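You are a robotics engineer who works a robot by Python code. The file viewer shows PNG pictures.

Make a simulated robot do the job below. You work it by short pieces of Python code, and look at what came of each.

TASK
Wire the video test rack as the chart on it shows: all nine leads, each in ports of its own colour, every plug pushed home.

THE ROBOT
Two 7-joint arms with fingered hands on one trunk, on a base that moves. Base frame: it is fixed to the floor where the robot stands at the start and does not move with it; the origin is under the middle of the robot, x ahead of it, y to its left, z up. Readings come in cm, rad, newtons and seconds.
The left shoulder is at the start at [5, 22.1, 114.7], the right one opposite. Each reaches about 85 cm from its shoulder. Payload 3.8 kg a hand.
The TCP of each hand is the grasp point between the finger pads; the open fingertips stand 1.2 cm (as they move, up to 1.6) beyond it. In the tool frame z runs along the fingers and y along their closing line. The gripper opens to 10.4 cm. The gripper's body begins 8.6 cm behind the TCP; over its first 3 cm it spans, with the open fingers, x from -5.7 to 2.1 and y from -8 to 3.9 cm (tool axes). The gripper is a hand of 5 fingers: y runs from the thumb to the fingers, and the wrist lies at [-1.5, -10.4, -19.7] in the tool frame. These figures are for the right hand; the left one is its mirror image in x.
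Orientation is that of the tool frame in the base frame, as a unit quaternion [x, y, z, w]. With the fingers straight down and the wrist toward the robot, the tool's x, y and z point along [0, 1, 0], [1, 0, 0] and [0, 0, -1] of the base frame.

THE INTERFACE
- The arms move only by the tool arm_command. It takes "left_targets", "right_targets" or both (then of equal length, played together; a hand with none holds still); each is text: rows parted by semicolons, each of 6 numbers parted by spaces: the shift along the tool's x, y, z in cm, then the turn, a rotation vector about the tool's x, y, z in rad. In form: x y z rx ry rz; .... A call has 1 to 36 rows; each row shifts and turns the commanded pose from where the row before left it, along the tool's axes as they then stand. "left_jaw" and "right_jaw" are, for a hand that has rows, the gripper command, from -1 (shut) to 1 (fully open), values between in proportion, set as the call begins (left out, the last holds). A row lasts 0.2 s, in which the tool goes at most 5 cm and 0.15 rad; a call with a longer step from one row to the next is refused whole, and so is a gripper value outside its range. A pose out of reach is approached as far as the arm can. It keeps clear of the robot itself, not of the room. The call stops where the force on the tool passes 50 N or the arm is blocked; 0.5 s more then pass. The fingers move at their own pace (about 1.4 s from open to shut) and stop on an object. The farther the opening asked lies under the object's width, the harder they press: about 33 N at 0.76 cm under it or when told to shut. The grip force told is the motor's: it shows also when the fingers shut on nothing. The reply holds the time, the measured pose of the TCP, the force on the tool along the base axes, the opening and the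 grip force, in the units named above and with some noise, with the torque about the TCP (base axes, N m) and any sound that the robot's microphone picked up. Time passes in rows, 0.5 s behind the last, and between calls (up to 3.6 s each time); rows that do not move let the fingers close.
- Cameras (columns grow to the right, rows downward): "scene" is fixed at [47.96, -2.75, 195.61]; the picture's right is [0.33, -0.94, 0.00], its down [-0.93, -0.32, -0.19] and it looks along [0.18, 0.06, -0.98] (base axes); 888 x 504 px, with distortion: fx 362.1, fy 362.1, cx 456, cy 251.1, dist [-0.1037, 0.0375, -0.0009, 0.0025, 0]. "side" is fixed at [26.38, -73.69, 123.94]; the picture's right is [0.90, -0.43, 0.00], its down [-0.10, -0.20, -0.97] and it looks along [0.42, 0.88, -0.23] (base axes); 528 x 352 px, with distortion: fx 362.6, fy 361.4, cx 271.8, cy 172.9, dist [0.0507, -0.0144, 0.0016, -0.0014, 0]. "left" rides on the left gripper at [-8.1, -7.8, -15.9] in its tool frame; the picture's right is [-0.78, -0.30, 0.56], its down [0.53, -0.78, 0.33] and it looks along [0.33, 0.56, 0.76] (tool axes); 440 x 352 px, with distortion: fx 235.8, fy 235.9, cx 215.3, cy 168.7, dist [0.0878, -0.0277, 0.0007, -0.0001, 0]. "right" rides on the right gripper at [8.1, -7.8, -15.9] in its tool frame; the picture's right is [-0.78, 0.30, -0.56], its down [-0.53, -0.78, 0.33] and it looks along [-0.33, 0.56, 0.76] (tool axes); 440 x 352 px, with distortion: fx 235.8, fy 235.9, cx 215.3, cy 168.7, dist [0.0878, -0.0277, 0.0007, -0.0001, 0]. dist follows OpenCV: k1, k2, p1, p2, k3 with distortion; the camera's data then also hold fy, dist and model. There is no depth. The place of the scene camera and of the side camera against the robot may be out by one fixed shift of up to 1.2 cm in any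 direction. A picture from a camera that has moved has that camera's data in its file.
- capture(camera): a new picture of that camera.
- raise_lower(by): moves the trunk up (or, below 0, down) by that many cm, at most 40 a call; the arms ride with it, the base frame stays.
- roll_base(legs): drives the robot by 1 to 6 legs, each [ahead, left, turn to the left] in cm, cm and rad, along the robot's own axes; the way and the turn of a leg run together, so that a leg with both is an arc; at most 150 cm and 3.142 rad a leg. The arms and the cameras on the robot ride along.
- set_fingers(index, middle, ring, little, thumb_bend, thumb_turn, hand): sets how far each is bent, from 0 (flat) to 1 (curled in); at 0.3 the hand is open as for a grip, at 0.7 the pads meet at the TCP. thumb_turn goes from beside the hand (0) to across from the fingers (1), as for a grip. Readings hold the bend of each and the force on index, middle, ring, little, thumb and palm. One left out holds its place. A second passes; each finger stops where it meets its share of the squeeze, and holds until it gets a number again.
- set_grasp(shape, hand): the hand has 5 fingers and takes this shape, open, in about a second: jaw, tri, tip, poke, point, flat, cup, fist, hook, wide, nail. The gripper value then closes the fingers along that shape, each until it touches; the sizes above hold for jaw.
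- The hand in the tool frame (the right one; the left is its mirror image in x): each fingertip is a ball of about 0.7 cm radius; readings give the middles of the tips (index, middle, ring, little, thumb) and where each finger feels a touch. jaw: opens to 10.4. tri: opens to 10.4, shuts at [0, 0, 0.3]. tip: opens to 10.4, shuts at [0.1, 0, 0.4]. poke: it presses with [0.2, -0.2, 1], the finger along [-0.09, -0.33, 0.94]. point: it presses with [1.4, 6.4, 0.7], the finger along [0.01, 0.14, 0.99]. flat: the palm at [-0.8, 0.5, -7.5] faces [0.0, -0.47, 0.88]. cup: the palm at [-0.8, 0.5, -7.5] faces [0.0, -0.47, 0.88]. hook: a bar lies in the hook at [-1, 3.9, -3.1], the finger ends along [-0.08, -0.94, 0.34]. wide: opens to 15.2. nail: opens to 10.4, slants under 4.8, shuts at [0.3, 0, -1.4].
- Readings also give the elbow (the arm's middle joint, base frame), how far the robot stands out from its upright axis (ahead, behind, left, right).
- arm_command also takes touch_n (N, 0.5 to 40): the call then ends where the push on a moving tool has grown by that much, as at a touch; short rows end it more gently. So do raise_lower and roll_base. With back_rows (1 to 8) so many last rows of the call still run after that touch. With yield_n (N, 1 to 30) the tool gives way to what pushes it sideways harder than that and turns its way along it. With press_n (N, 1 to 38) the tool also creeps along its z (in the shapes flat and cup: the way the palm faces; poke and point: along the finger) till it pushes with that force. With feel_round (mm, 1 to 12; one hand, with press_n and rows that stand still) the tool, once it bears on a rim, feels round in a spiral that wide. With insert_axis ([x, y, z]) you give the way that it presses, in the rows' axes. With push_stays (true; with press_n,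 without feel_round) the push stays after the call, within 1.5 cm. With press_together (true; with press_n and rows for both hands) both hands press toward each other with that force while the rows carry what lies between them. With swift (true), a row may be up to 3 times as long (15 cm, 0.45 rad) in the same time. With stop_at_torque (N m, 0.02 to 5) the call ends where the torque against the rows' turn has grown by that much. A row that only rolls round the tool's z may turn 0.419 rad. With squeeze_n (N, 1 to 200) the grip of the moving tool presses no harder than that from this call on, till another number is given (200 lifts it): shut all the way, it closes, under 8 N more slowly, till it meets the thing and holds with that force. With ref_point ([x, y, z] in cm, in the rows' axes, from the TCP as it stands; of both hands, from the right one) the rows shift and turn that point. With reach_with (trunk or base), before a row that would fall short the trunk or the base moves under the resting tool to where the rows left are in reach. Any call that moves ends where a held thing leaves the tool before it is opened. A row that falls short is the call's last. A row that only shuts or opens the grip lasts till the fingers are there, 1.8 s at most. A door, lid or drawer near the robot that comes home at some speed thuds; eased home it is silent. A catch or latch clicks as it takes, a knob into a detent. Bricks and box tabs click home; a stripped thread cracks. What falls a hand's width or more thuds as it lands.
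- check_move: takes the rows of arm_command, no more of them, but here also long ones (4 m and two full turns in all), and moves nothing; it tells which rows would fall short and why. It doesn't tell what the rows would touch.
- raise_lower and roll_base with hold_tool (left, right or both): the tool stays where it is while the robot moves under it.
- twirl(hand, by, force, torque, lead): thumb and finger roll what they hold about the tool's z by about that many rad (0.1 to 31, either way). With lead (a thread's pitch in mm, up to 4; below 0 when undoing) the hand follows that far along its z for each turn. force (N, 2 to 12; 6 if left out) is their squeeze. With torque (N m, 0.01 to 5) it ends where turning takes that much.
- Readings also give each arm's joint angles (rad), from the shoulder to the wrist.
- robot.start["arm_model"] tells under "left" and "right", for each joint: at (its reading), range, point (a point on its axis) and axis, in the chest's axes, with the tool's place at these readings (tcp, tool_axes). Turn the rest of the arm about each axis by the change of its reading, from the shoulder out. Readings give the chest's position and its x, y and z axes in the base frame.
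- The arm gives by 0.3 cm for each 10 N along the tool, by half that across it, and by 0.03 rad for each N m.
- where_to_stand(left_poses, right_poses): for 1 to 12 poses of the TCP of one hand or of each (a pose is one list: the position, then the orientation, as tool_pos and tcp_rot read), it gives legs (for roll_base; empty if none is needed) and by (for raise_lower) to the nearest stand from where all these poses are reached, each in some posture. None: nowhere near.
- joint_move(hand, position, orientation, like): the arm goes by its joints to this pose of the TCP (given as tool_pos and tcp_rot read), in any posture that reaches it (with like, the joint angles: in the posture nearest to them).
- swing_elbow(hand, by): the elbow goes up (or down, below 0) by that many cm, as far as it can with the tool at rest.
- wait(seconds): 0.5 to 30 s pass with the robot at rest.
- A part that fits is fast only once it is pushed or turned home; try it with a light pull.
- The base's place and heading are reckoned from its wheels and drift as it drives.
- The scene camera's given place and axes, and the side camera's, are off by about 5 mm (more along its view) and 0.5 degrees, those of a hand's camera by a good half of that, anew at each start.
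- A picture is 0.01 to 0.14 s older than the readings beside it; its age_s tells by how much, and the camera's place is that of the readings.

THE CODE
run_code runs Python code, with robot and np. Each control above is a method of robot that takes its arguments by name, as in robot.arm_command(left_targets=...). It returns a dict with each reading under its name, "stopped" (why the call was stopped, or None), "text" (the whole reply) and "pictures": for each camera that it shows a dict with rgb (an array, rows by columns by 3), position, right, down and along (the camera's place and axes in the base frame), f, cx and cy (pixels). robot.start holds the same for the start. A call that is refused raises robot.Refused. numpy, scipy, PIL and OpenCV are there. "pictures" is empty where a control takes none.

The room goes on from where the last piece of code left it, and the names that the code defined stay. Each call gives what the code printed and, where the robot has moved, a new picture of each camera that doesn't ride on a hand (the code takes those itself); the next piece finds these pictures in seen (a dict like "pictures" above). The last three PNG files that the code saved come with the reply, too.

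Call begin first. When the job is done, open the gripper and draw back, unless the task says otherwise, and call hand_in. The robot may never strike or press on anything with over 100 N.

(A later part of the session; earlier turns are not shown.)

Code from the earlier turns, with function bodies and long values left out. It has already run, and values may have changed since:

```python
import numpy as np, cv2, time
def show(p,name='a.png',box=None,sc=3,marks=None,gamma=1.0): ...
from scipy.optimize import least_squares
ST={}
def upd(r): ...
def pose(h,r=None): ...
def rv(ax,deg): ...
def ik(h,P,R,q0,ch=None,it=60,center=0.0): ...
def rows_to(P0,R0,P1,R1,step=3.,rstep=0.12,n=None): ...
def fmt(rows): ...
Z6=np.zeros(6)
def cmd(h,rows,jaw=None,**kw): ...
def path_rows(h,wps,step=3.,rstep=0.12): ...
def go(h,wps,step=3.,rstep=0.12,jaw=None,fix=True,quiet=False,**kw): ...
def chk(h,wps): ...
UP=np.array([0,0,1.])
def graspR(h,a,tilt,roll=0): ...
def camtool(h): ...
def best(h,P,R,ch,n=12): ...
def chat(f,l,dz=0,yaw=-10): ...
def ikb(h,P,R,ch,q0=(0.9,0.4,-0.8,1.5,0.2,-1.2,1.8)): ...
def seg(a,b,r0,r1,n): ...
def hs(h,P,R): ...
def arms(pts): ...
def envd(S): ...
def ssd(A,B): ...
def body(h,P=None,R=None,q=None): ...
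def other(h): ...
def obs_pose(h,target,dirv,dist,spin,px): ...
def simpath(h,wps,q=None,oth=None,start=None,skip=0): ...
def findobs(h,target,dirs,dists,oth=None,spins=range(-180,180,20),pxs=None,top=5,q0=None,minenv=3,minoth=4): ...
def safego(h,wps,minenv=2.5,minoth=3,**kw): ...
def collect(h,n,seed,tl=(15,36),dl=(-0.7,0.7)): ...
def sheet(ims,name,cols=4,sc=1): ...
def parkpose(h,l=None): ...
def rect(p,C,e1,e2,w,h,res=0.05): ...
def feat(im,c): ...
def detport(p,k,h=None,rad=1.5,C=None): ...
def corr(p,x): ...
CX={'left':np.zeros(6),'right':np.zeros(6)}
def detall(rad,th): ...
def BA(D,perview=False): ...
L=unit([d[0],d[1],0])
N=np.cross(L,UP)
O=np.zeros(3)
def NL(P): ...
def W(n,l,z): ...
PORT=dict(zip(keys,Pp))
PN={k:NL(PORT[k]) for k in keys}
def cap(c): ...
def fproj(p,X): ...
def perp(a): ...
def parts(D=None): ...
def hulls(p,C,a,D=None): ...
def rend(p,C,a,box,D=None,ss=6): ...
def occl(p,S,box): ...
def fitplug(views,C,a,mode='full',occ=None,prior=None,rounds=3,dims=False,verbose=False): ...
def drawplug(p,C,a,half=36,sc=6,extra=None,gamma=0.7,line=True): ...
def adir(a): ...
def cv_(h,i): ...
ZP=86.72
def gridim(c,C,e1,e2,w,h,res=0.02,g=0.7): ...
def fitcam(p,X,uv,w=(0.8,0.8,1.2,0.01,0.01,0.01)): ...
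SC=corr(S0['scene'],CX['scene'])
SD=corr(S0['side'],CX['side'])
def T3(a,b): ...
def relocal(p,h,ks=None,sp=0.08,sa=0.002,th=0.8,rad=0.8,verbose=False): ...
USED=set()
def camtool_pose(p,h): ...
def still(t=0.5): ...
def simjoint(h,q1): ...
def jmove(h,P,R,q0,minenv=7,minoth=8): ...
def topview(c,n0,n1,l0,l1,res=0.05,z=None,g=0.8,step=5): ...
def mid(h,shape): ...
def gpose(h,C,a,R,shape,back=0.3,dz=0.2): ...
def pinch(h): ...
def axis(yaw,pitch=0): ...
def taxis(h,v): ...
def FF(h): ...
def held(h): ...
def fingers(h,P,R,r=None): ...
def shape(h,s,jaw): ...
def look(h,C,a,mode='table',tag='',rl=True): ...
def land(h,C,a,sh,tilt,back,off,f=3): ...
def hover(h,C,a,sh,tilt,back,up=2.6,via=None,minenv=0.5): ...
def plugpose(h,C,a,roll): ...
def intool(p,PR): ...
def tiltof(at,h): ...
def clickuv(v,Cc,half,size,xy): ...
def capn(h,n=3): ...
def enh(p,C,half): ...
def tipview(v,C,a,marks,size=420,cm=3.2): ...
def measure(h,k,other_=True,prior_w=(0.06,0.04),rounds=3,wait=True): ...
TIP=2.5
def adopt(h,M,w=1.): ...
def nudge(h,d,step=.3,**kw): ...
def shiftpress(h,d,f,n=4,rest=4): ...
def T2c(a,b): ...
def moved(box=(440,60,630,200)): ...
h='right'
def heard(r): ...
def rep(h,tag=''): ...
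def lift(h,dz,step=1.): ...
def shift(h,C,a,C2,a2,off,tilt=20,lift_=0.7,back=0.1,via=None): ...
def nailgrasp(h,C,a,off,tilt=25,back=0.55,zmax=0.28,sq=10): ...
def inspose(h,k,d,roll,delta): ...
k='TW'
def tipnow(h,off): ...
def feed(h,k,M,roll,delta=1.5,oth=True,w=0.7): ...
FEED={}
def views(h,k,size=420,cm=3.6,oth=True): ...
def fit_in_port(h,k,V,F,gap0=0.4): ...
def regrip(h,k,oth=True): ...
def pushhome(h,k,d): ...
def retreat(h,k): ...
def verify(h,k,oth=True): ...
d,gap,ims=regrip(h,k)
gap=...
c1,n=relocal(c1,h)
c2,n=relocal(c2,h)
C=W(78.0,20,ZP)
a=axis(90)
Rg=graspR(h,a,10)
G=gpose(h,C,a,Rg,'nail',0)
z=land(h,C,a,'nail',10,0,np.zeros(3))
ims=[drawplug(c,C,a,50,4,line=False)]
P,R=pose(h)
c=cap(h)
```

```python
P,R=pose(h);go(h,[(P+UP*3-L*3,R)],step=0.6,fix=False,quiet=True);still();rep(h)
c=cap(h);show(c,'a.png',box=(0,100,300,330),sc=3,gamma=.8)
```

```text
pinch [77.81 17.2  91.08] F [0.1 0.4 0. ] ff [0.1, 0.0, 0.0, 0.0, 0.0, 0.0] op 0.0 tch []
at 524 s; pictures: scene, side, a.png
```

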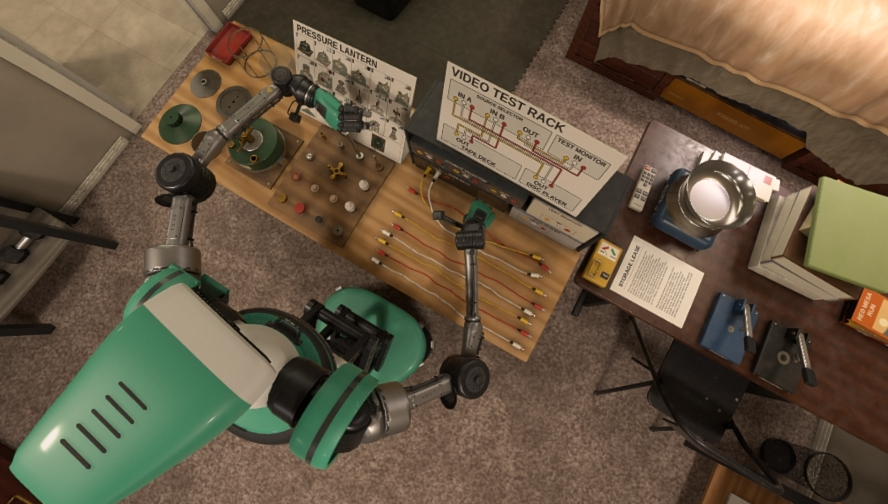

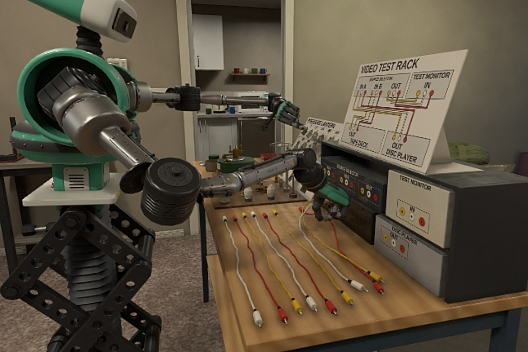

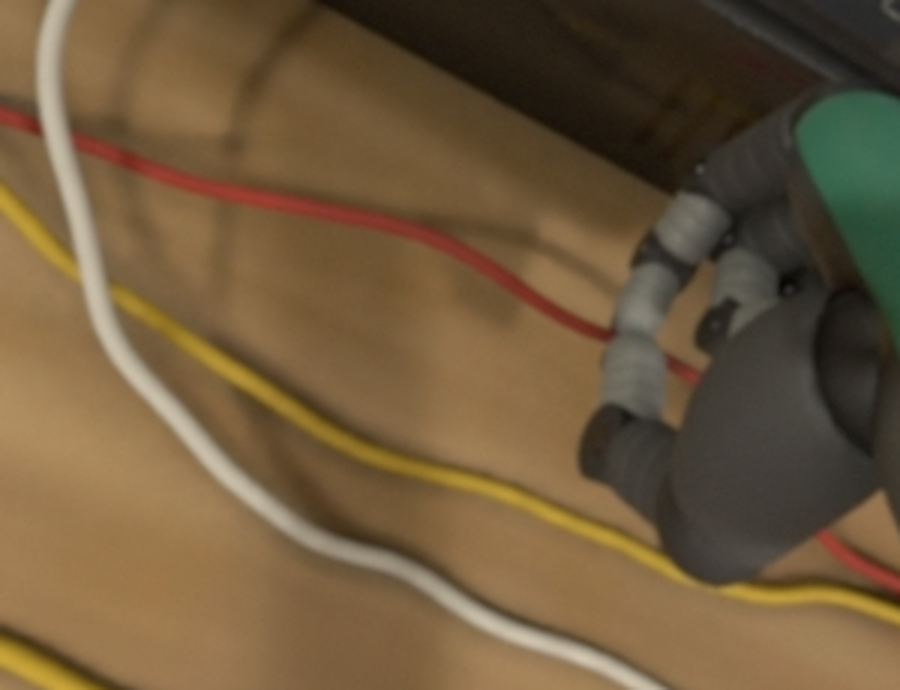

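```python
P,R=pose(h);go(h,[(P+UP*5-L*2-N*.5,R),(P+UP*10.5-L*6-N*1,R)],step=0.8,fix=False,quiet=True);still();rep(h)
sc_=corr(cap('scene'),CX['scene']);topview(sc_,60,88,-22,46,0.06).save('a.png')
```

```text
pinch [ 76.78  11.15 101.63] F [ 0.1  0.3 -0.5] ff [0.1, 0.0, 0.0, 0.0, 0.1, 0.0] op 0.0 tch []
at 529 s; pictures: scene, side, a.png
```

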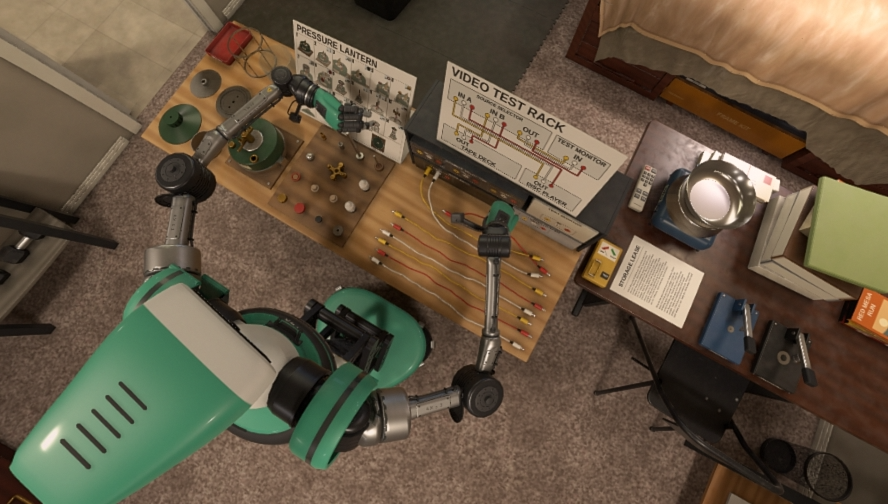

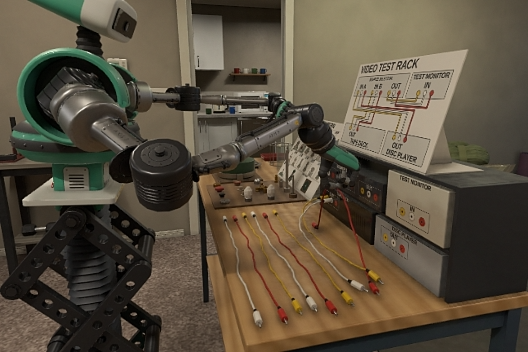

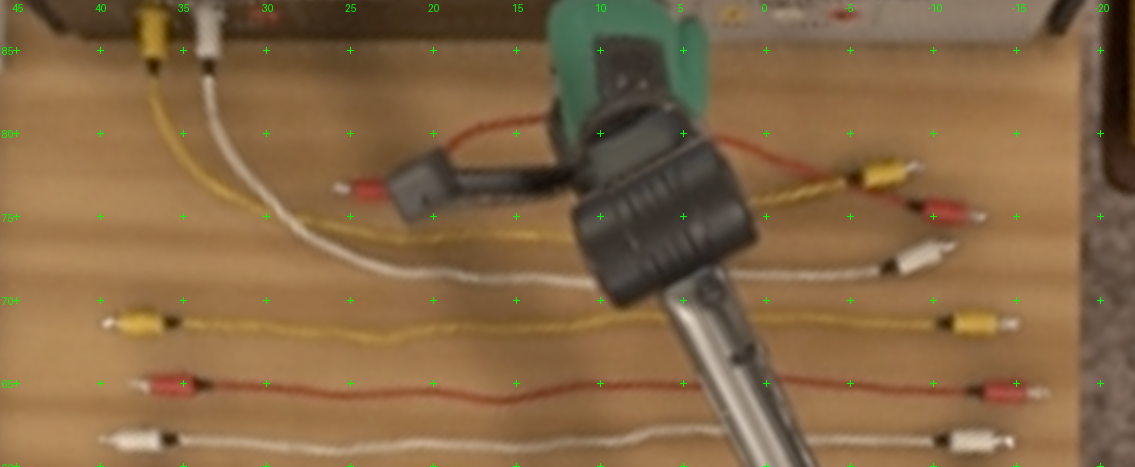

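```python
P,R=pose(h);go(h,[(P-N*5-UP*2,R),(P-N*9.5-UP*7,R),(P-N*11.5-UP*13,R)],step=1,fix=False,quiet=True,touch_n=3);rep(h)
cmd(h,[Z6]*4,jaw=-0.55,squeeze_n=200);lift(h,5)
safego(h,[(W(68,14,101),graspR(h,axis(70),22,0))],quiet=True);still()
c1=capn(h);c1,n=relocal(c1,h);topview(c1,60,86,5,40,0.045).save('a.png')
```

```text
pinch [65.42 11.05 88.47] F [ 0.2 -0.2  0.2] ff [0.1, 0.0, 0.1, 0.0, 0.1, 0.1] op 0.0 tch []
at 544 s; pictures: scene, side, a.png
```

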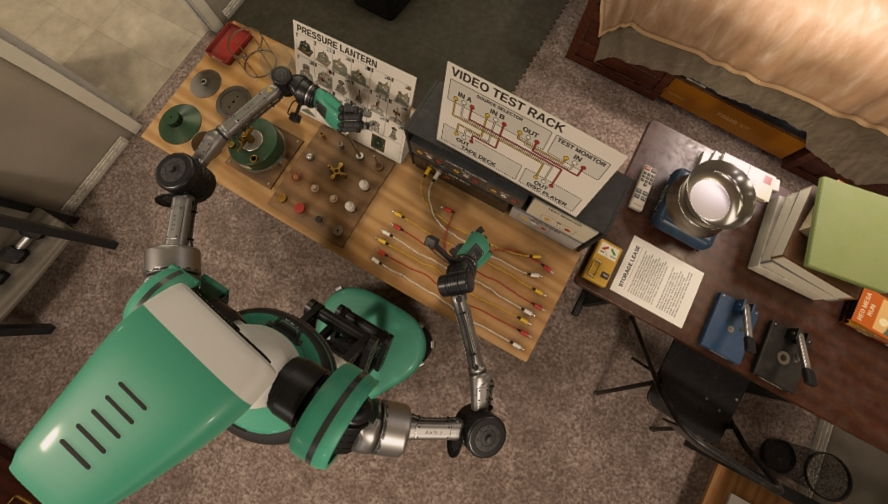

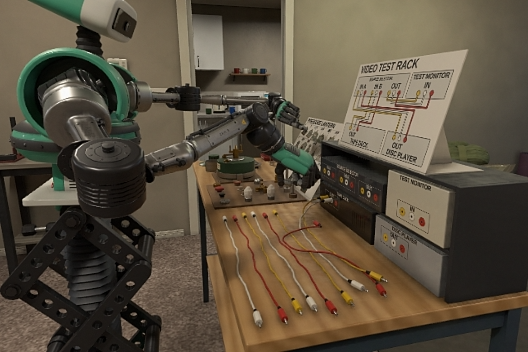

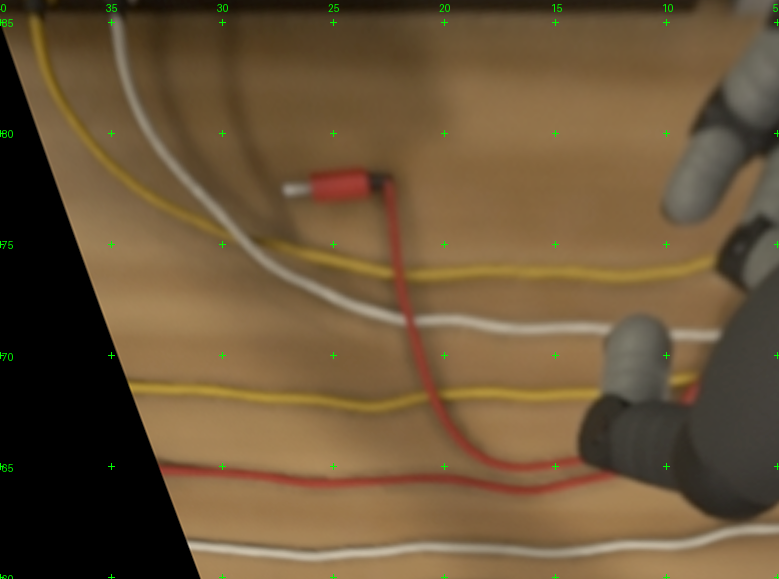

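```python
lib13 = r'''
def seat(h,k):
    for i in range(3):
        r=cmd(h,[Z6]*6,press_n=8,insert_axis=taxis(h,N));tp=tipnow(h,FEED['off'])-PN[k]
        if tp[0]>0.85: break
    rep(h,'seat %s'%tp);FEED['tp']=tp
    return tp[0]>0.7
def feed(h,k,M,roll,delta=1.5,oth=True,w=0.7):
    adopt(h,M,w);off=M['P']-pose(h)[0]
    P1,R1=inspose(h,k,-1.7,roll,delta);P=pose(h)[0];P1=P1-off
    Pm=P1+N*((P-P1)@N)
    r=go(h,[(Pm,R1),(P1,R1)],step=0.6,rstep=.05,touch_n=4,quiet=True,fix=False)
    if r['stopped']: rep(h,'blocked');return False,[]
    M=measure(h,k,other_=oth);ims=M['ims']
    if np.linalg.norm(M['t']-M['t0'])>0.3: print('fit and prediction differ');return False,ims
    C,a=adopt(h,M,0.5);t=NL(C+a*TIP)-PN[k];off=M['P']-pose(h)[0]
    R=pose(h)[1];d1=N*(-0.5-t[0])-L*t[1]-UP*t[2]
    rows=rows_to(np.zeros(3),R,d1,R,0.3)+[Z6]+rows_to(np.zeros(3),R,N*1.45,R,0.1)
    r=cmd(h,rows,touch_n=3.5);tp=tipnow(h,off)-PN[k];rep(h,'fed %s'%tp)
    FEED.update(off=off,tp=tp)
    if tp[0]<0.17: return False,ims
    return seat(h,k),ims
def carry(h,k,roll,mids,up=1.2,d=-3.5,oth=True,minenv=0.5):
    P,R=pose(h);P1,R1=inspose(h,k,d,roll,1.5)
    wps=[(P+UP*3,R)]+[plugpose(h,W(*m[:3]),axis(m[3]),m[4]) for m in mids]+[(P1+UP*(up+2)-N*.7,R1),(P1+UP*up,R1)]
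    r=safego(h,wps,step=1.5,rstep=.1,minenv=minenv,minoth=3,quiet=True);rep(h,'carried')
    if r is None or r['stopped'] or not held(h): return None
    return measure(h,k,other_=oth,prior_w=(0.1,0.08),rounds=4)
def finish(h,k,oth=True):
    d,gap,ims=regrip(h,k,oth)
    if 0.1<gap<0.8 and np.abs(d).max()<0.7:
        sn=pushhome(h,k,d);print('SNAP' if sn else 'no snap')
        if sn: retreat(h,k);gap,i2=verify(h,k,oth);ims+=i2
    return ims
'''
open('/workdir/lib13.py','w').write(lib13); exec(lib13)
shape(h,'nail',-0.6)
c,C,a,off=hover(h,W(77.65,24.7,ZP),axis(95),'nail',25,0.55);ims=[drawplug(c,C,a,42,5)]
ok,i2=nailgrasp(h,C,a,off);ims+=i2;k='TR'
if ok:
    M=carry(h,k,32,[(76,25,94,50,15)])
    if M: ims+=M['ims']
sheet(ims,'a.png',4,0.75)
```

```text
hover ports 3 cam-read [0.08 0.06 0.  ] plug [77.71 24.69 86.72] [96.18  0.  ] e 0.064
landed pinch [77.66 24.07 86.82] F [-0.1  0.2  1. ] ff [1.1, 0.1, 0.0, 0.0, 1.3, 0.1] op 2.14 tch [(0, [-0.3, 1.99, -0.87]), (4, [-0.19, -2.04, -0.63])]   
held ports 1 cam-read [0.12 0.06 0.08] plug [77.47 24.68 86.72] [97.84  0.  ] e 0.084
in hand [ 0.67 -0.39 -1.11] [23.5 -1.8] pinch [ 0.36 -0.26 -1.46]
lifted pinch [77.62 24.21 89.22] F [ 0.3 -0.  -0.2] ff [9.6, 0.0, 0.0, 0.0, 9.9, 0.1] op 0.68 tch [(0, [0.29, 0.4, -1.3]), (4, [0.3, -0.79, -1.4])]   
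carried pinch [79.22 29.08 92.22] F [0.4 0.1 0.1] ff [9.6, 0.0, 0.0, 0.1, 9.8, 0.0] op 0.66 tch [(0, [0.3, 0.39, -1.29]), (4, [0.29, -0.79, -1.29])]   
ports 4 3 cam-read [-0.18 -0.   -0.09] tip pred [-3.61 -0.09  1.16] [-0.6  1.1] fit [-3.7   0.02  1.08] [ 2.7 -1.3] e 0.10 in hand [ 0.6  -0.38 -1.18] [27.3 -3.3]
at 563 s; pictures: scene, side, a.png
```

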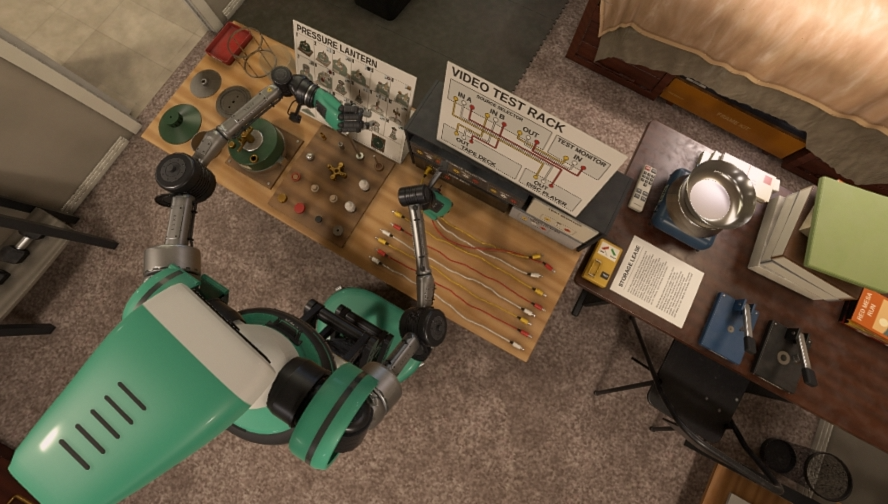

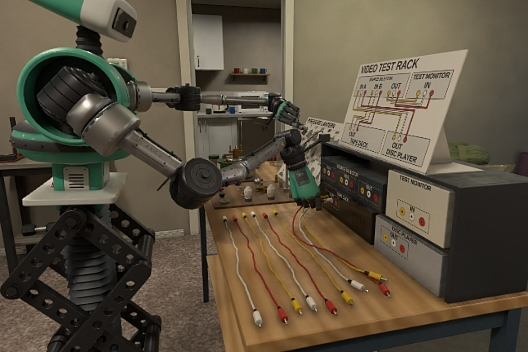

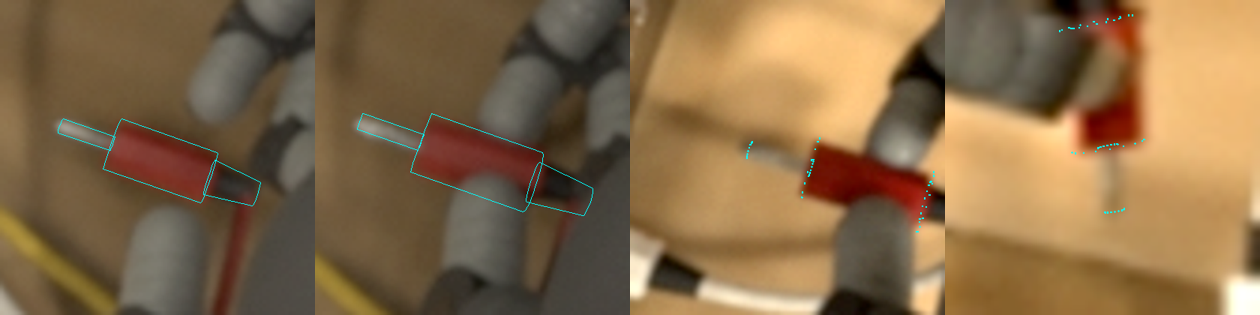

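```python
ok,ims=feed(h,k,M,32,w=0.4);print(ok)
if ok: ims+=finish(h,k)
else: ims+=views(h,k)
sheet(ims,'a.png',4,0.7)
```

```text
ports 3 3 cam-read [-0.12 -0.06 -0.16] tip pred [-1.71 -0.03  0.02] [-1.1  1.6] fit [-1.74  0.04 -0.11] [0.5 0.1] e 0.10 in hand [ 0.59 -0.34 -1.1 ] [27.1 -3. ]
fed [ 0.39 -0.3  -0.28] pinch [83.2  28.93 90.87] F [-1.3 -0.7  0.2] ff [10.3, 0.1, 0.1, 0.1, 9.9, 0.0] op 0.66 tch [(0, [0.36, 0.33, -1.29]), (4, [0.25, -0.78, -1.22])]  STOP stopped in row 18 (right hand): the force on the tool changed by as much as 
seat [ 0.84 -0.22 -0.2 ] pinch [83.65 29.03 90.95] F [-7.3 -0.8 -0.3] ff [10.9, 0.0, 0.1, 0.0, 10.5, 0.0] op 0.66 tch [(0, [0.25, 0.42, -1.28]), (4, [0.23, -0.76, -1.26])]   
True
TR gap 0.42 [0.9 0.6] e 0.08
ports 0 to sleeve [-0.03  0.23 -0.05]
shut pinch [82.21 29.41 90.91] F [-0.8 -0.2  0. ] ff [3.9, 0.1, 0.0, 0.0, 3.0, 0.1] op 0.5 tch [(0, [0.71, 0.28, -1.05]), (4, [0.71, -0.69, -1.03])]   
press14 pinch [82.52 29.25 90.9 ] F [-7.9 -0.5  0.2] ff [15.0, 0.1, 0.0, 0.0, 8.5, 0.0] op 0.43 tch [(0, [0.79, 0.39, -1.12]), (4, [0.58, -0.69, -1.13])]   
press19 pinch [83.01 29.21 90.81] F [-12.8  -1.3   0.3] ff [16.6, 0.0, 0.0, 0.0, 10.2, 0.1] op 0.4 tch [(0, [0.84, 0.47, -1.2]), (4, [0.63, -0.69, -1.13])]   HEARD snap
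SNAP
right at [84.83 14.05 92.35] err [ 0.56 -0.11  0.27] ang 0.000 F [-0.2, 0.4, 0.0] q [ 0.89  0.15 -0.66  1.27  0.28 -1.66  2.4 ]
TR gap 0.05 [-0.   1.9] e 0.10
at 590 s; pictures: scene, side, a.png
```

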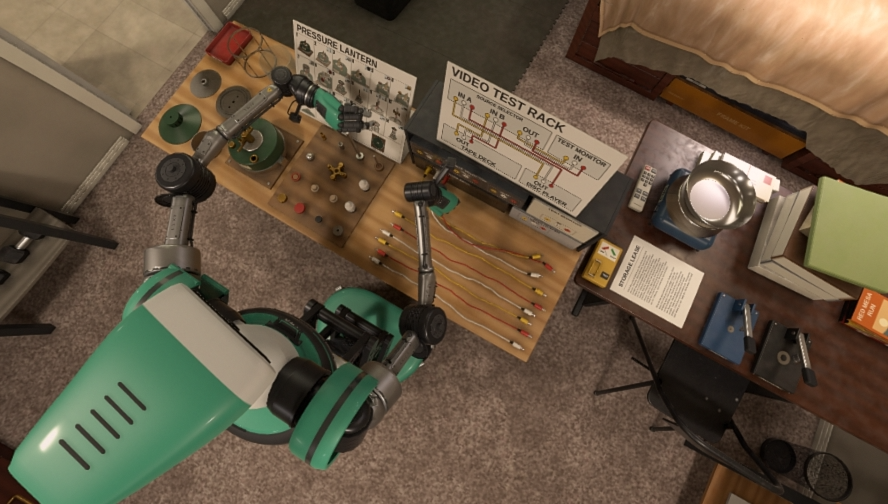

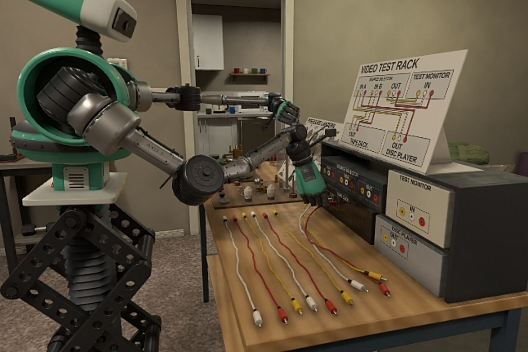

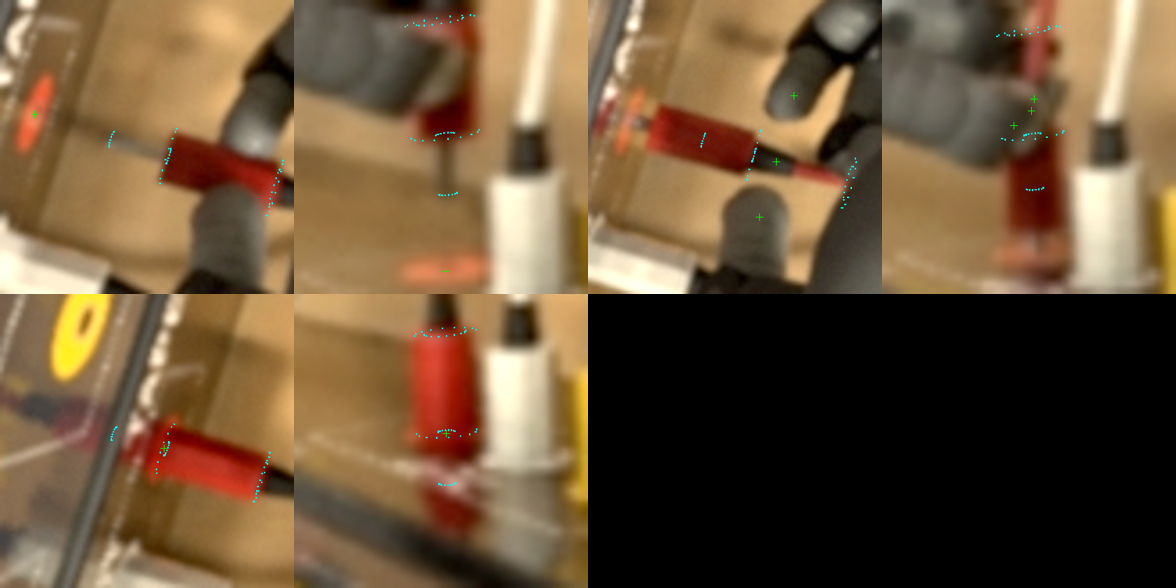

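```python
def basel(): return NL(np.r_[ST['robot x, y, heading'][:2],0])[1]
P,R=pose(h);safego(h,[(P+UP*4-N*2,R),(W(66,16,112),graspR(h,axis(45),25,20))],quiet=True)
Pl,Rl=pose('left');safego('left',[(W(72,56,120),Rl)],quiet=True)
Pp,Rp=W(66,56,116),graspR('left',axis(-45),25,20)
jmove('left',Pp,Rp,ST['right_joint angles'],minenv=6)
print(NL(ST['left_elbow']),NL(ST['right_elbow']),ST['left_joint angles'],ST['right_joint angles'])
```

```text
jmove [ 1.78  1.12 -1.35  2.04  1.41 -1.55  1.91] 0.0 ((13.9, 'rod', 43), 32.8)
None [ 1.74  1.12 -1.31  2.05  1.39 -1.57  1.92] [ 36.15  83.98 125.68]
[ 36.15  83.98 125.68] [ 36.91  -7.38 114.05] [1.735, 1.122, -1.307, 2.049, 1.393, -1.566, 1.916] [0.976, 0.93, -0.536, 2.073, 1.061, -1.815, 1.74]
at 599 s; pictures: scene, side
```

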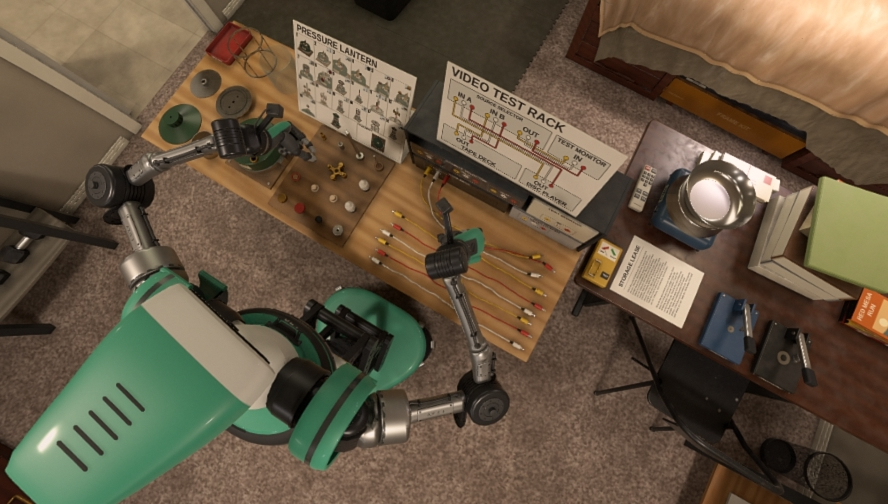

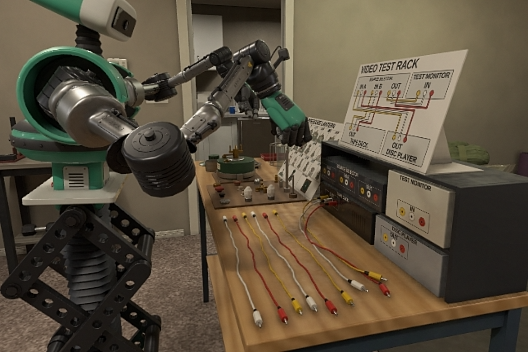

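```python
lib14 = r'''
def Bm(): return np.array([N,L,UP])
def torack(p):
    q=dict(p);q['position']=NL(p['position'])
    for k in('right','down','along'): q[k]=Bm()@p[k]
    return q
def fixedcam(name):
    q=dict(FIX[name]);q['position']=W(*q['position'])
    for k in('right','down','along'): q[k]=Bm().T@q[k]
    q['rgb']=capn(name,2)['rgb'];q['h']=name;return q
def remap(views,rads=(1.5,0.6),tilt=False):
    """new rack frame from hand pictures of the free ports"""
    global N,L,O
    for rad in rads:
        D=[]
        for p in views:
            for k in PORT:
                if k in USED: continue
                d=detport(p,k,p['h'],rad)
                if d and d[1]>0.82: D.append((p,k,d[0]))
        c0=W(85.6,12,0)
        def pts(x,k): return rv(UP,np.degrees(x[3]))@(PORT[k]-c0)+c0+x[:3]
        def res(x): return np.r_[np.concatenate([fproj(p,pts(x,k))-uv for p,k,uv in D]),x[2]/0.1]
        s=least_squares(res,np.zeros(4),loss='soft_l1',x_scale=[1,1,1,.02]);x=s.x
        Q=rv(UP,np.degrees(x[3]));O=Q@(O-c0)+c0+np.r_[x[:2],0];N=Q@N;L=Q@L
        for k in PORT: PORT[k]=W(*PN[k])
        print(len(D),'shift',x[:3],'deg %.2f'%np.degrees(x[3]),'rms %.2f'%s.fun[:-1].std())
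def basel(): return NL(np.r_[ST['robot x, y, heading'][:2],0])
'''
open('/workdir/lib14.py','w').write(lib14); exec(lib14)
FIX={'scene':torack(SC),'side':torack(SD)}
r=upd(robot.roll_base(legs=[[0,-40,0]]));print(r['stopped'],r['robot x, y, heading'],basel())
still();V=[capn('left',2),capn('right',2)]
Po,Ro=obs_pose('left',W(85.6,8,96),-N+UP*.8+L*.1,30,-10,(290,130))
if safego('left',[(Po,Ro)],quiet=True): still();V.append(capn('left',2))
Po,Ro=obs_pose('left',W(85.6,14,97),-N+UP*1.3-L*.2,27,-50,(290,150))
if safego('left',[(Po,Ro)],quiet=True): still();V.append(capn('left',2))
remap(V,rads=(2.2,1.0,0.6));print(basel())
show(V[-2],'a.png',sc=2,marks=fproj(V[-2],np.array(list(PORT.values()))),gamma=.8)
```

```text
None [16.5, -6.12, -0.169] [17.3  -3.24  0.  ]
36 shift [-0.54  0.12 -0.09] deg 0.44 rms 0.63
37 shift [ 0.01 -0.   -0.09] deg 0.02 rms 0.63
37 shift [-0.   -0.   -0.09] deg 0.00 rms 0.64
[17.72 -2.72  0.  ]
at 609 s; pictures: scene, side, a.png
```

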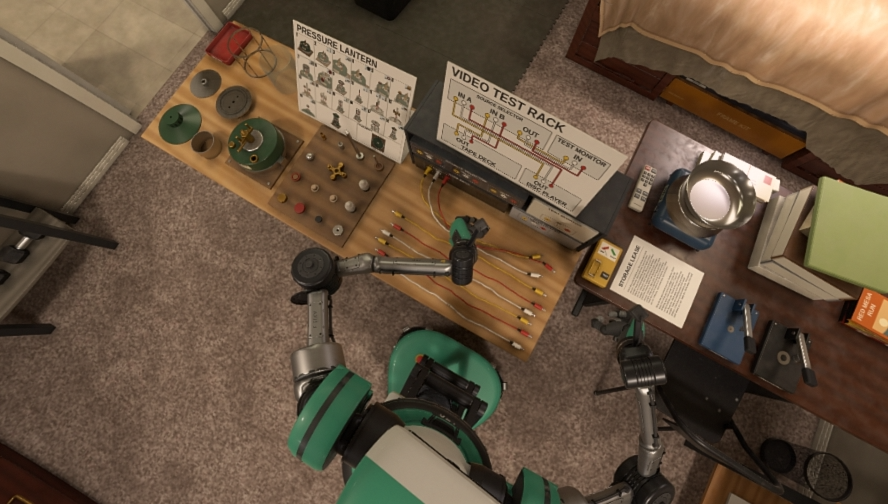

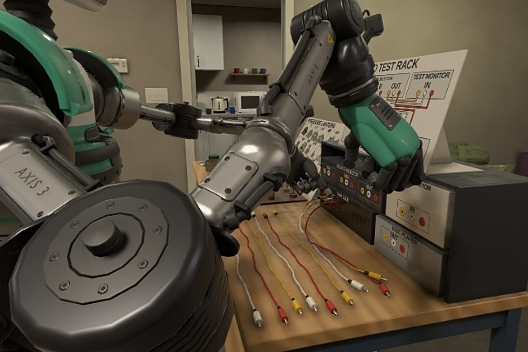

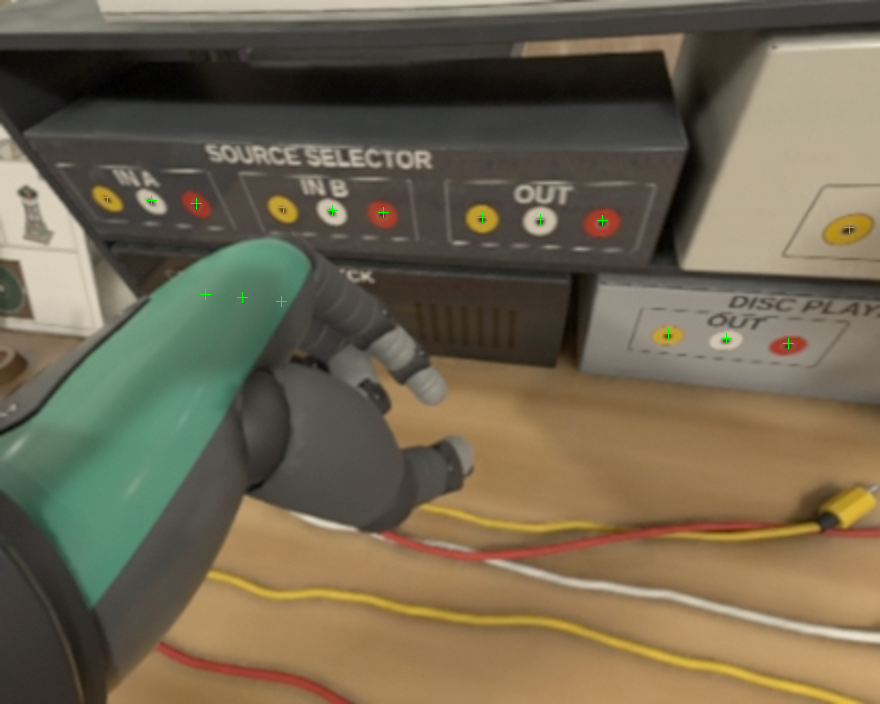

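```python
h='left'
for tg,dv,di,sp in ((W(85.6,-3,95),-N+UP*.7,24,0),(W(85.6,-2,95),-N+UP*1.0+L*.4,25,-30),(W(85.6,-3,95),-N+UP*.8-L*.3,25,20)):
    Po,Ro=obs_pose('left',tg,dv,di,sp,(270,110))
    if safego('left',[(Po,Ro)],quiet=True): still();V.append(capn('left',3))
# joint refinement: view places free (with priors), M and D ports free in l and z
ks=[k for k in PORT if k not in USED];free=[k for k in ks if k[0] in 'MD']
D=[(i,k,d[0]) for i,p in enumerate(V) for k in ks for d in [detport(p,k,p['h'],0.7)] if d and d[1]>0.75]
def res(x):
    out=[];dp=dict(zip(free,x[:12].reshape(-1,2)));cs=[corr(p,x[12+6*i:18+6*i]) for i,p in enumerate(V)]
    for i,k,uv in D:
        X=PORT[k]+(L*dp[k][0]+UP*dp[k][1] if k in dp else 0);out.append((fproj(cs[i],X)-uv)/.1)
    return np.r_[np.concatenate(out),(x[12:].reshape(-1,6)/[.08,.08,.08,.002,.002,.002]).ravel(),x[:12]/.3]
s=least_squares(res,np.zeros(12+6*len(V)),loss='soft_l1',x_scale='jac');print(s.fun[:2*len(D)].std()*.1)
for k,dd in zip(free,s.x[:12].reshape(-1,2)):
    PN[k]=PN[k]+np.r_[0,dd];PORT[k]=W(*PN[k]);print(k,PN[k],dd,sum(d[1]==k for d in D))
print(s.x[12:].reshape(-1,6)*[1,1,1,57,57,57])
safego(h,[(W(73,-3,97),graspR(h,axis(-80),22,0))],quiet=True);still()
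c1=capn(h);c1,n=relocal(c1,h);topview(c1,62,86,-19,8,0.035).save('a.png')
```

```text
0.05400069236632955
MY [85.62 -3.24 99.17] [0.01 0.01] 6
MW [85.64 -6.48 99.15] [ 0. -0.] 0
MR [85.65 -9.67 99.15] [0.04 0.01] 4
DY [85.64  2.25 90.94] [ 0.01 -0.01] 6
DW [85.6  -0.95 90.98] [-0.04  0.01] 7
DR [85.63 -4.16 90.95] [-0.01 -0.02] 7
[[ 0.03  0.15 -0.12 -0.02  0.04  0.04]
 [ 0.07  0.01 -0.03  0.15 -0.01  0.06]
 [ 0.06 -0.1  -0.03 -0.02  0.04  0.05]
 [ 0.05 -0.06 -0.08 -0.12  0.06  0.11]
 [ 0.01  0.06 -0.03 -0.02  0.07  0.19]
 [ 0.04  0.06 -0.09 -0.01  0.05  0.09]
 [ 0.04 -0.08 -0.01  0.01 -0.    0.07]]
at 618 s; pictures: scene, side, a.png
```

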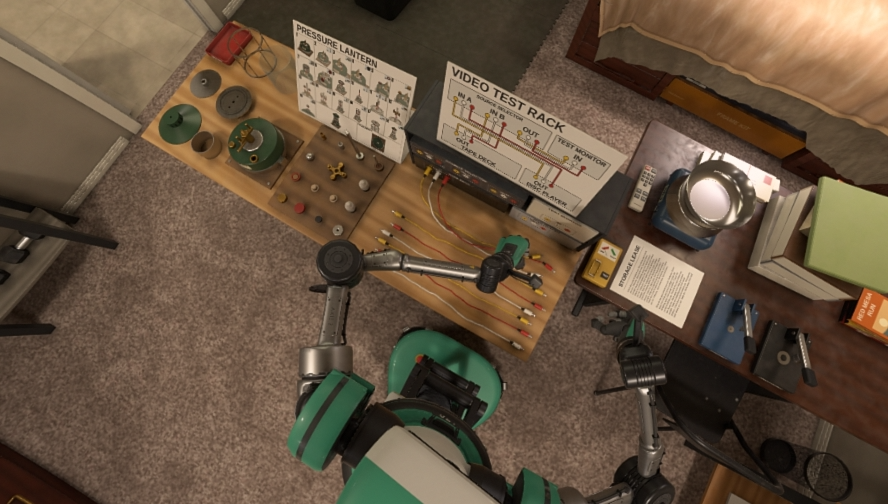

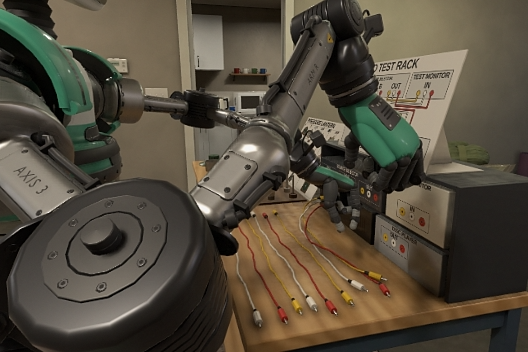

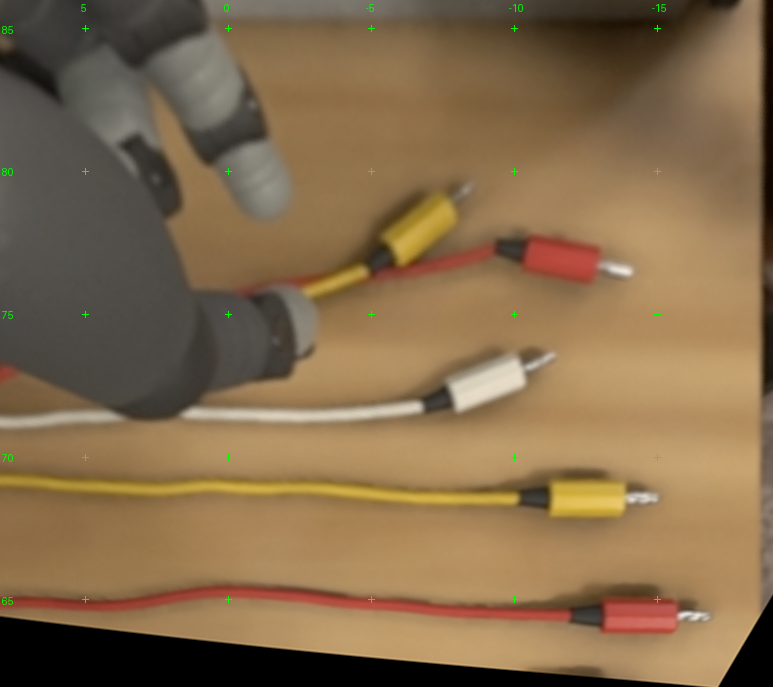

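```python
h='left'
shape(h,'tip',-0.64)
c,C,a,off=hover(h,W(76.9,-11.7,ZP),axis(-100),'tip',20,0.1);ims=[drawplug(c,C,a,42,5)]
C2=W(78.3,-13,ZP)
if shift(h,C,a,C2,axis(-86),off):
    shape(h,'nail',-0.6)
    c,C,a,off=hover(h,C2,axis(-86),'nail',25,0.55);ims.append(drawplug(c,C,a,42,5))
    ok,i2=nailgrasp(h,C,a,off);ims+=i2;print(ok)
sheet(ims,'a.png',4,0.8)
```

```text
hover ports 1 cam-read [ 0.09 -0.04  0.02] plug [ 77.11 -11.54  86.72] [-100.09    0.  ] e 0.100
landed pinch [ 76.99 -11.42  86.95] F [-0.1  0.3  1.2] ff [0.0, 0.1, 0.0, 0.0, 3.1, 0.1] op 1.79 tch [(4, [0.62, -1.93, 1.11])]   
moved pinch [ 78.27 -13.    87.08] F [-0.7  1.1 -0.8] ff [2.7, 0.0, 0.1, 0.0, 2.7, 0.0] op 0.52 tch [(0, [-0.08, 0.57, 0.64]), (4, [0.09, -0.6, 0.48])]   
hover ports 1 cam-read [0.08 0.04 0.05] plug [ 78.1  -13.01  86.72] [-80.87   0.  ] e 0.103
landed pinch [ 78.02 -12.61  87.08] F [0.3 0.3 2.3] ff [0.1, 0.1, 0.1, 3.0, 0.2, 0.0] op 2.07 tch [(3, [4.61, 1.37, -3.94])]   
too high 0.3252889277815427
False
at 641 s; pictures: scene, side, a.png
```

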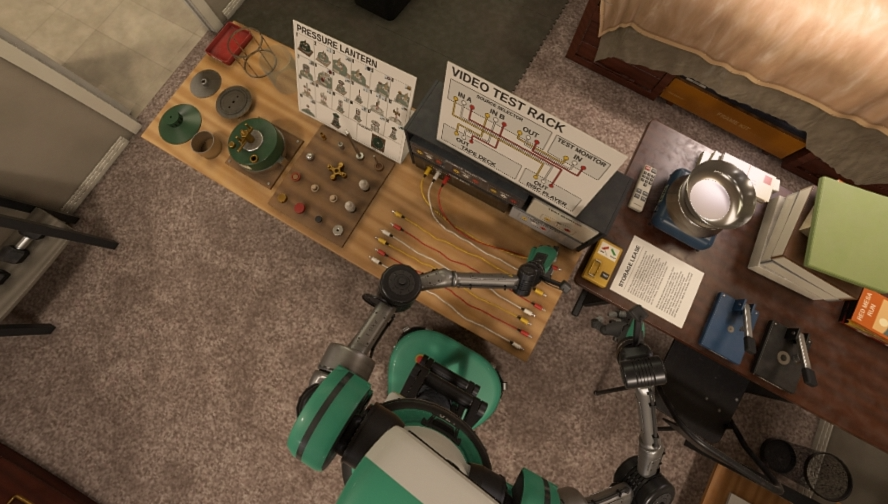

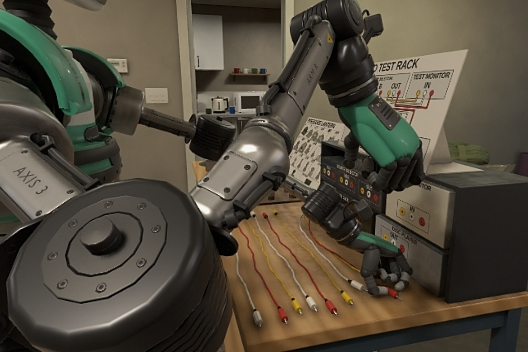

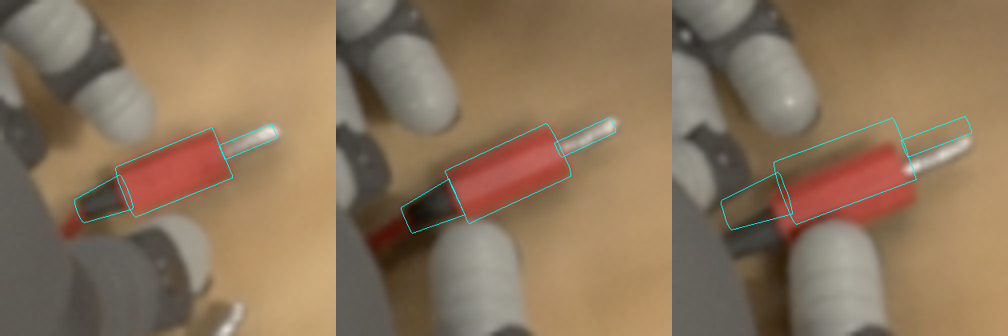

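```python
lift(h,2)
c,C,a,off=hover(h,W(77.7,-13,ZP),axis(-82),'nail',19.5,0.5);ims=[drawplug(c,C,a,42,5)]
ok,i2=nailgrasp(h,C,a,off,tilt=19.5,back=0.5);ims+=i2;print(ok)
sheet(ims,'a.png',4,0.8)
k='BR'
for ro in (35,45):
    Pi,Ri=inspose(h,k,0.85,ro,1.5);s=simpath(h,[plugpose(h,W(76,0,98),axis(-50),15),inspose(h,k,-4,ro,1.5),(Pi,Ri)]);print(ro,s)
oth=np.vstack([body(h,Pi,Ri,s['q']),body(h,Pi-N*5,Ri,s['q'])])
o=findobs('right',PORT[k]-N*2.5,[-L+UP*.3-N*.3,-L+UP*.15-N*.4,-L+UP*.1-N*.3],[30,35],oth=oth,top=5,pxs=[(130,150),(70,150)],minenv=4,minoth=4,spins=range(-140,20,20))
```

```text
hover ports 2 cam-read [-0.08 -0.01  0.13] plug [ 77.88 -12.91  86.72] [-77.99   0.  ] e 0.105
landed pinch [ 78.07 -12.44  86.8 ] F [-0.1  0.1  0.8] ff [1.2, 0.0, 0.0, 0.1, 2.2, 0.1] op 2.12 tch [(0, [0.28, 2.01, -0.75]), (4, [0.24, -2.12, -0.84])]   
held ports 2 cam-read [-0.15  0.03  0.11] plug [ 77.75 -12.94  86.72] [-79.92   0.  ] e 0.141
in hand [-0.65 -0.25 -1.17] [17.6 -2. ] pinch [-0.32 -0.17 -1.46]
lifted pinch [ 77.79 -12.51  89.28] F [ 0.1  0.4 -0.3] ff [7.8, 0.0, 0.1, 0.1, 7.9, 0.1] op 0.69 tch [(0, [-0.25, 0.55, -1.28]), (4, [-0.38, -0.72, -1.56])]   
True
35 {'e': 0.0, 'm': 0.49, 'env': (0.6, 'chart5', 38), 'oth': 10.4, 'q': array([ 1.33,  0.6 , -1.18,  1.13,  1.08, -1.47,  2.27])}
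45 {'e': 0.0, 'm': 0.53, 'env': (0.2, 'chart5', 38), 'oth': 10.4, 'q': array([ 1.29,  0.64, -1.12,  1.11,  1.22, -1.4 ,  2.22])}
{'s': 11.5, 'm': 0.88, 'env': (7.1, 'rack', 13), 'oth': 11.7, 'dv': array([-0.46, -0.94,  0.3 ]), 'di': 35, 'sp': -140, 'px': (130, 150), 'P': array([ 77.26,  -6.49, 111.17]), 'q': array([ 1.41,  0.48, -1.38,  1.36, -0.83,  0.68,  0.28])}
{'s': 11.5, 'm': 0.8, 'env': (10.1, 'chart1', 13), 'oth': 11.9, 'dv': array([-0.46, -0.94,  0.3 ]), 'di': 35, 'sp': -140, 'px': (70, 150), 'P': array([ 74.23,  -6.02, 113.66]), 'q': array([ 1.11,  0.4 , -0.92,  1.37, -1.05,  0.98,  0.25])}
{'s': 11.5, 'm': 0.79, 'env': (7.0, 'chart2', 13), 'oth': 12.4, 'dv': array([-0.46, -0.94,  0.3 ]), 'di': 35, 'sp': -120, 'px': (70, 150), 'P': array([ 77.59,  -7.39, 114.51]), 'q': array([ 1.25,  0.39, -1.06,  1.2 , -0.75,  0.91,  0.39])}
{'s': 11.5, 'm': 0.92, 'env': (8.3, 'rack', 13), 'oth': 12.1, 'dv': array([-0.56, -0.92,  0.15]), 'di': 35, 'sp': -140, 'px': (130, 150), 'P': array([ 75.41,  -7.11, 109.05]), 'q': array([ 1.07,  0.51, -1.08,  1.54, -1.13,  0.59,  0.34])}
{'s': 11.5, 'm': 0.77, 'env': (8.1, 'rack', 13), 'oth': 13.6, 'dv': array([-0.56, -0.92,  0.15]), 'di': 35, 'sp': -120, 'px': (70, 150), 'P': array([ 75.42,  -8.43, 112.27]), 'q': array([ 0.89,  0.37, -0.73,  1.41, -1.02,  0.87,  0.4 ])}
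at 653 s; pictures: scene, side, a.png
```

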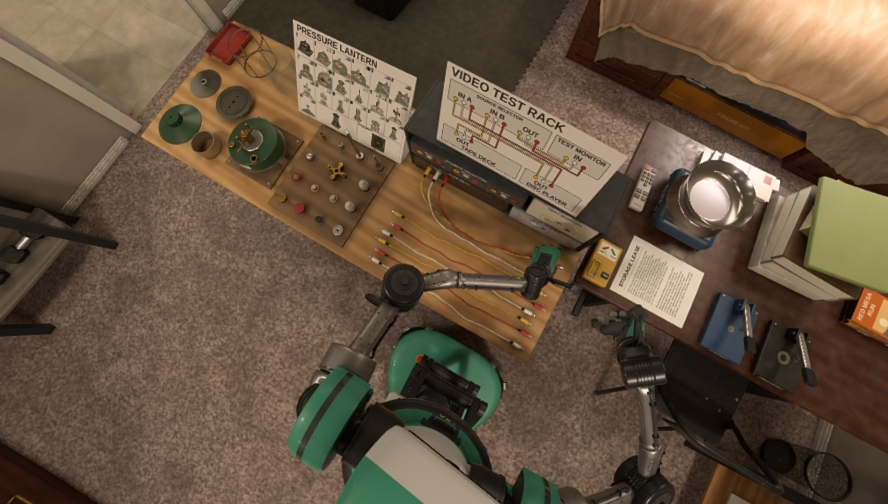

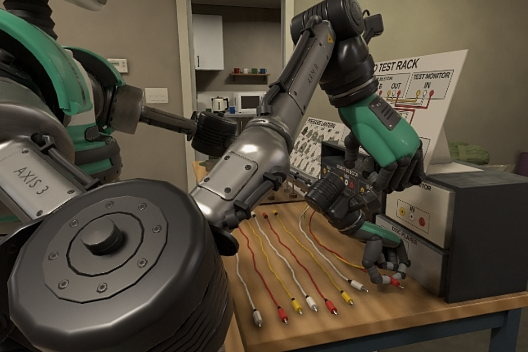

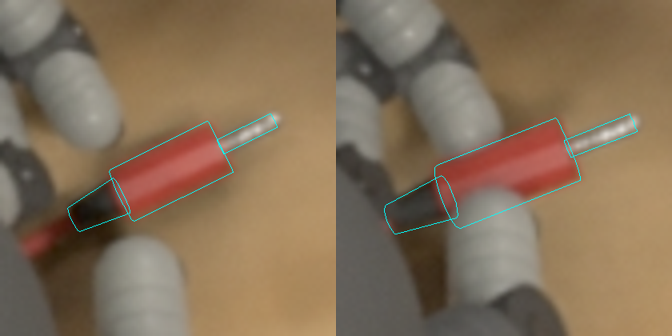

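```python
def carry0(h,k,roll,mids,up=0.8,d=-3.5,minenv=0.5,delta=1.5):
    P,R=pose(h);P1,R1=inspose(h,k,d,roll,delta)
    wps=[(P+UP*3,R)]+[plugpose(h,W(*m[:3]),axis(m[3]),m[4]) for m in mids]+[(P1+UP*(up+2)-N*.7,R1),(P1+UP*up,R1)]
    r=safego(h,wps,step=1.5,rstep=.1,minenv=minenv,minoth=3,quiet=True);rep(h,'carried')
    return r is not None and not r['stopped'] and held(h)
oo=o[3];OBS_B=(oo['P'],oo['R']);QB=oo['q']
PARK_R=(OBS_B[0]-L*24+UP*4-N*4,OBS_B[1])
ok=carry0(h,k,35,[(76,-5,97,-60,10),(77,9,101,-25,25)],delta=2.5)
if ok and jmove('right',*PARK_R,QB) and safego('right',[OBS_B],minenv=4,minoth=5,quiet=True):
    M=measure(h,k,prior_w=(0.1,0.08),rounds=4);sheet(M['ims'],'a.png')
```

```text
carried pinch [ 79.19  20.15 100.02] F [ 0.6 -0.2  0.3] ff [7.5, 0.0, 0.0, 0.0, 7.6, 0.0] op 0.68 tch [(0, [-0.35, 0.5, -1.31]), (4, [-0.27, -0.72, -1.33])]   
jmove [ 0.83  1.09 -0.73  1.72 -0.69  0.93  0.06] 0.0 ((13.3, 'rack', 44), 31.1)
None [ 0.86  1.1  -0.77  1.72 -0.66  0.92  0.04] [ 32.72 -50.21 114.53]
ports 0 0 cam-read [ 0.09 -0.02 -0.19] tip pred [-3.4   0.12  0.67] [1.5 2.4] fit [-3.44  0.2   1.16] [ 2.7 10. ] e 0.09 in hand [-0.7  -0.31 -1.31] [10.7 -5.3]
at 668 s; pictures: scene, side, a.png
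```

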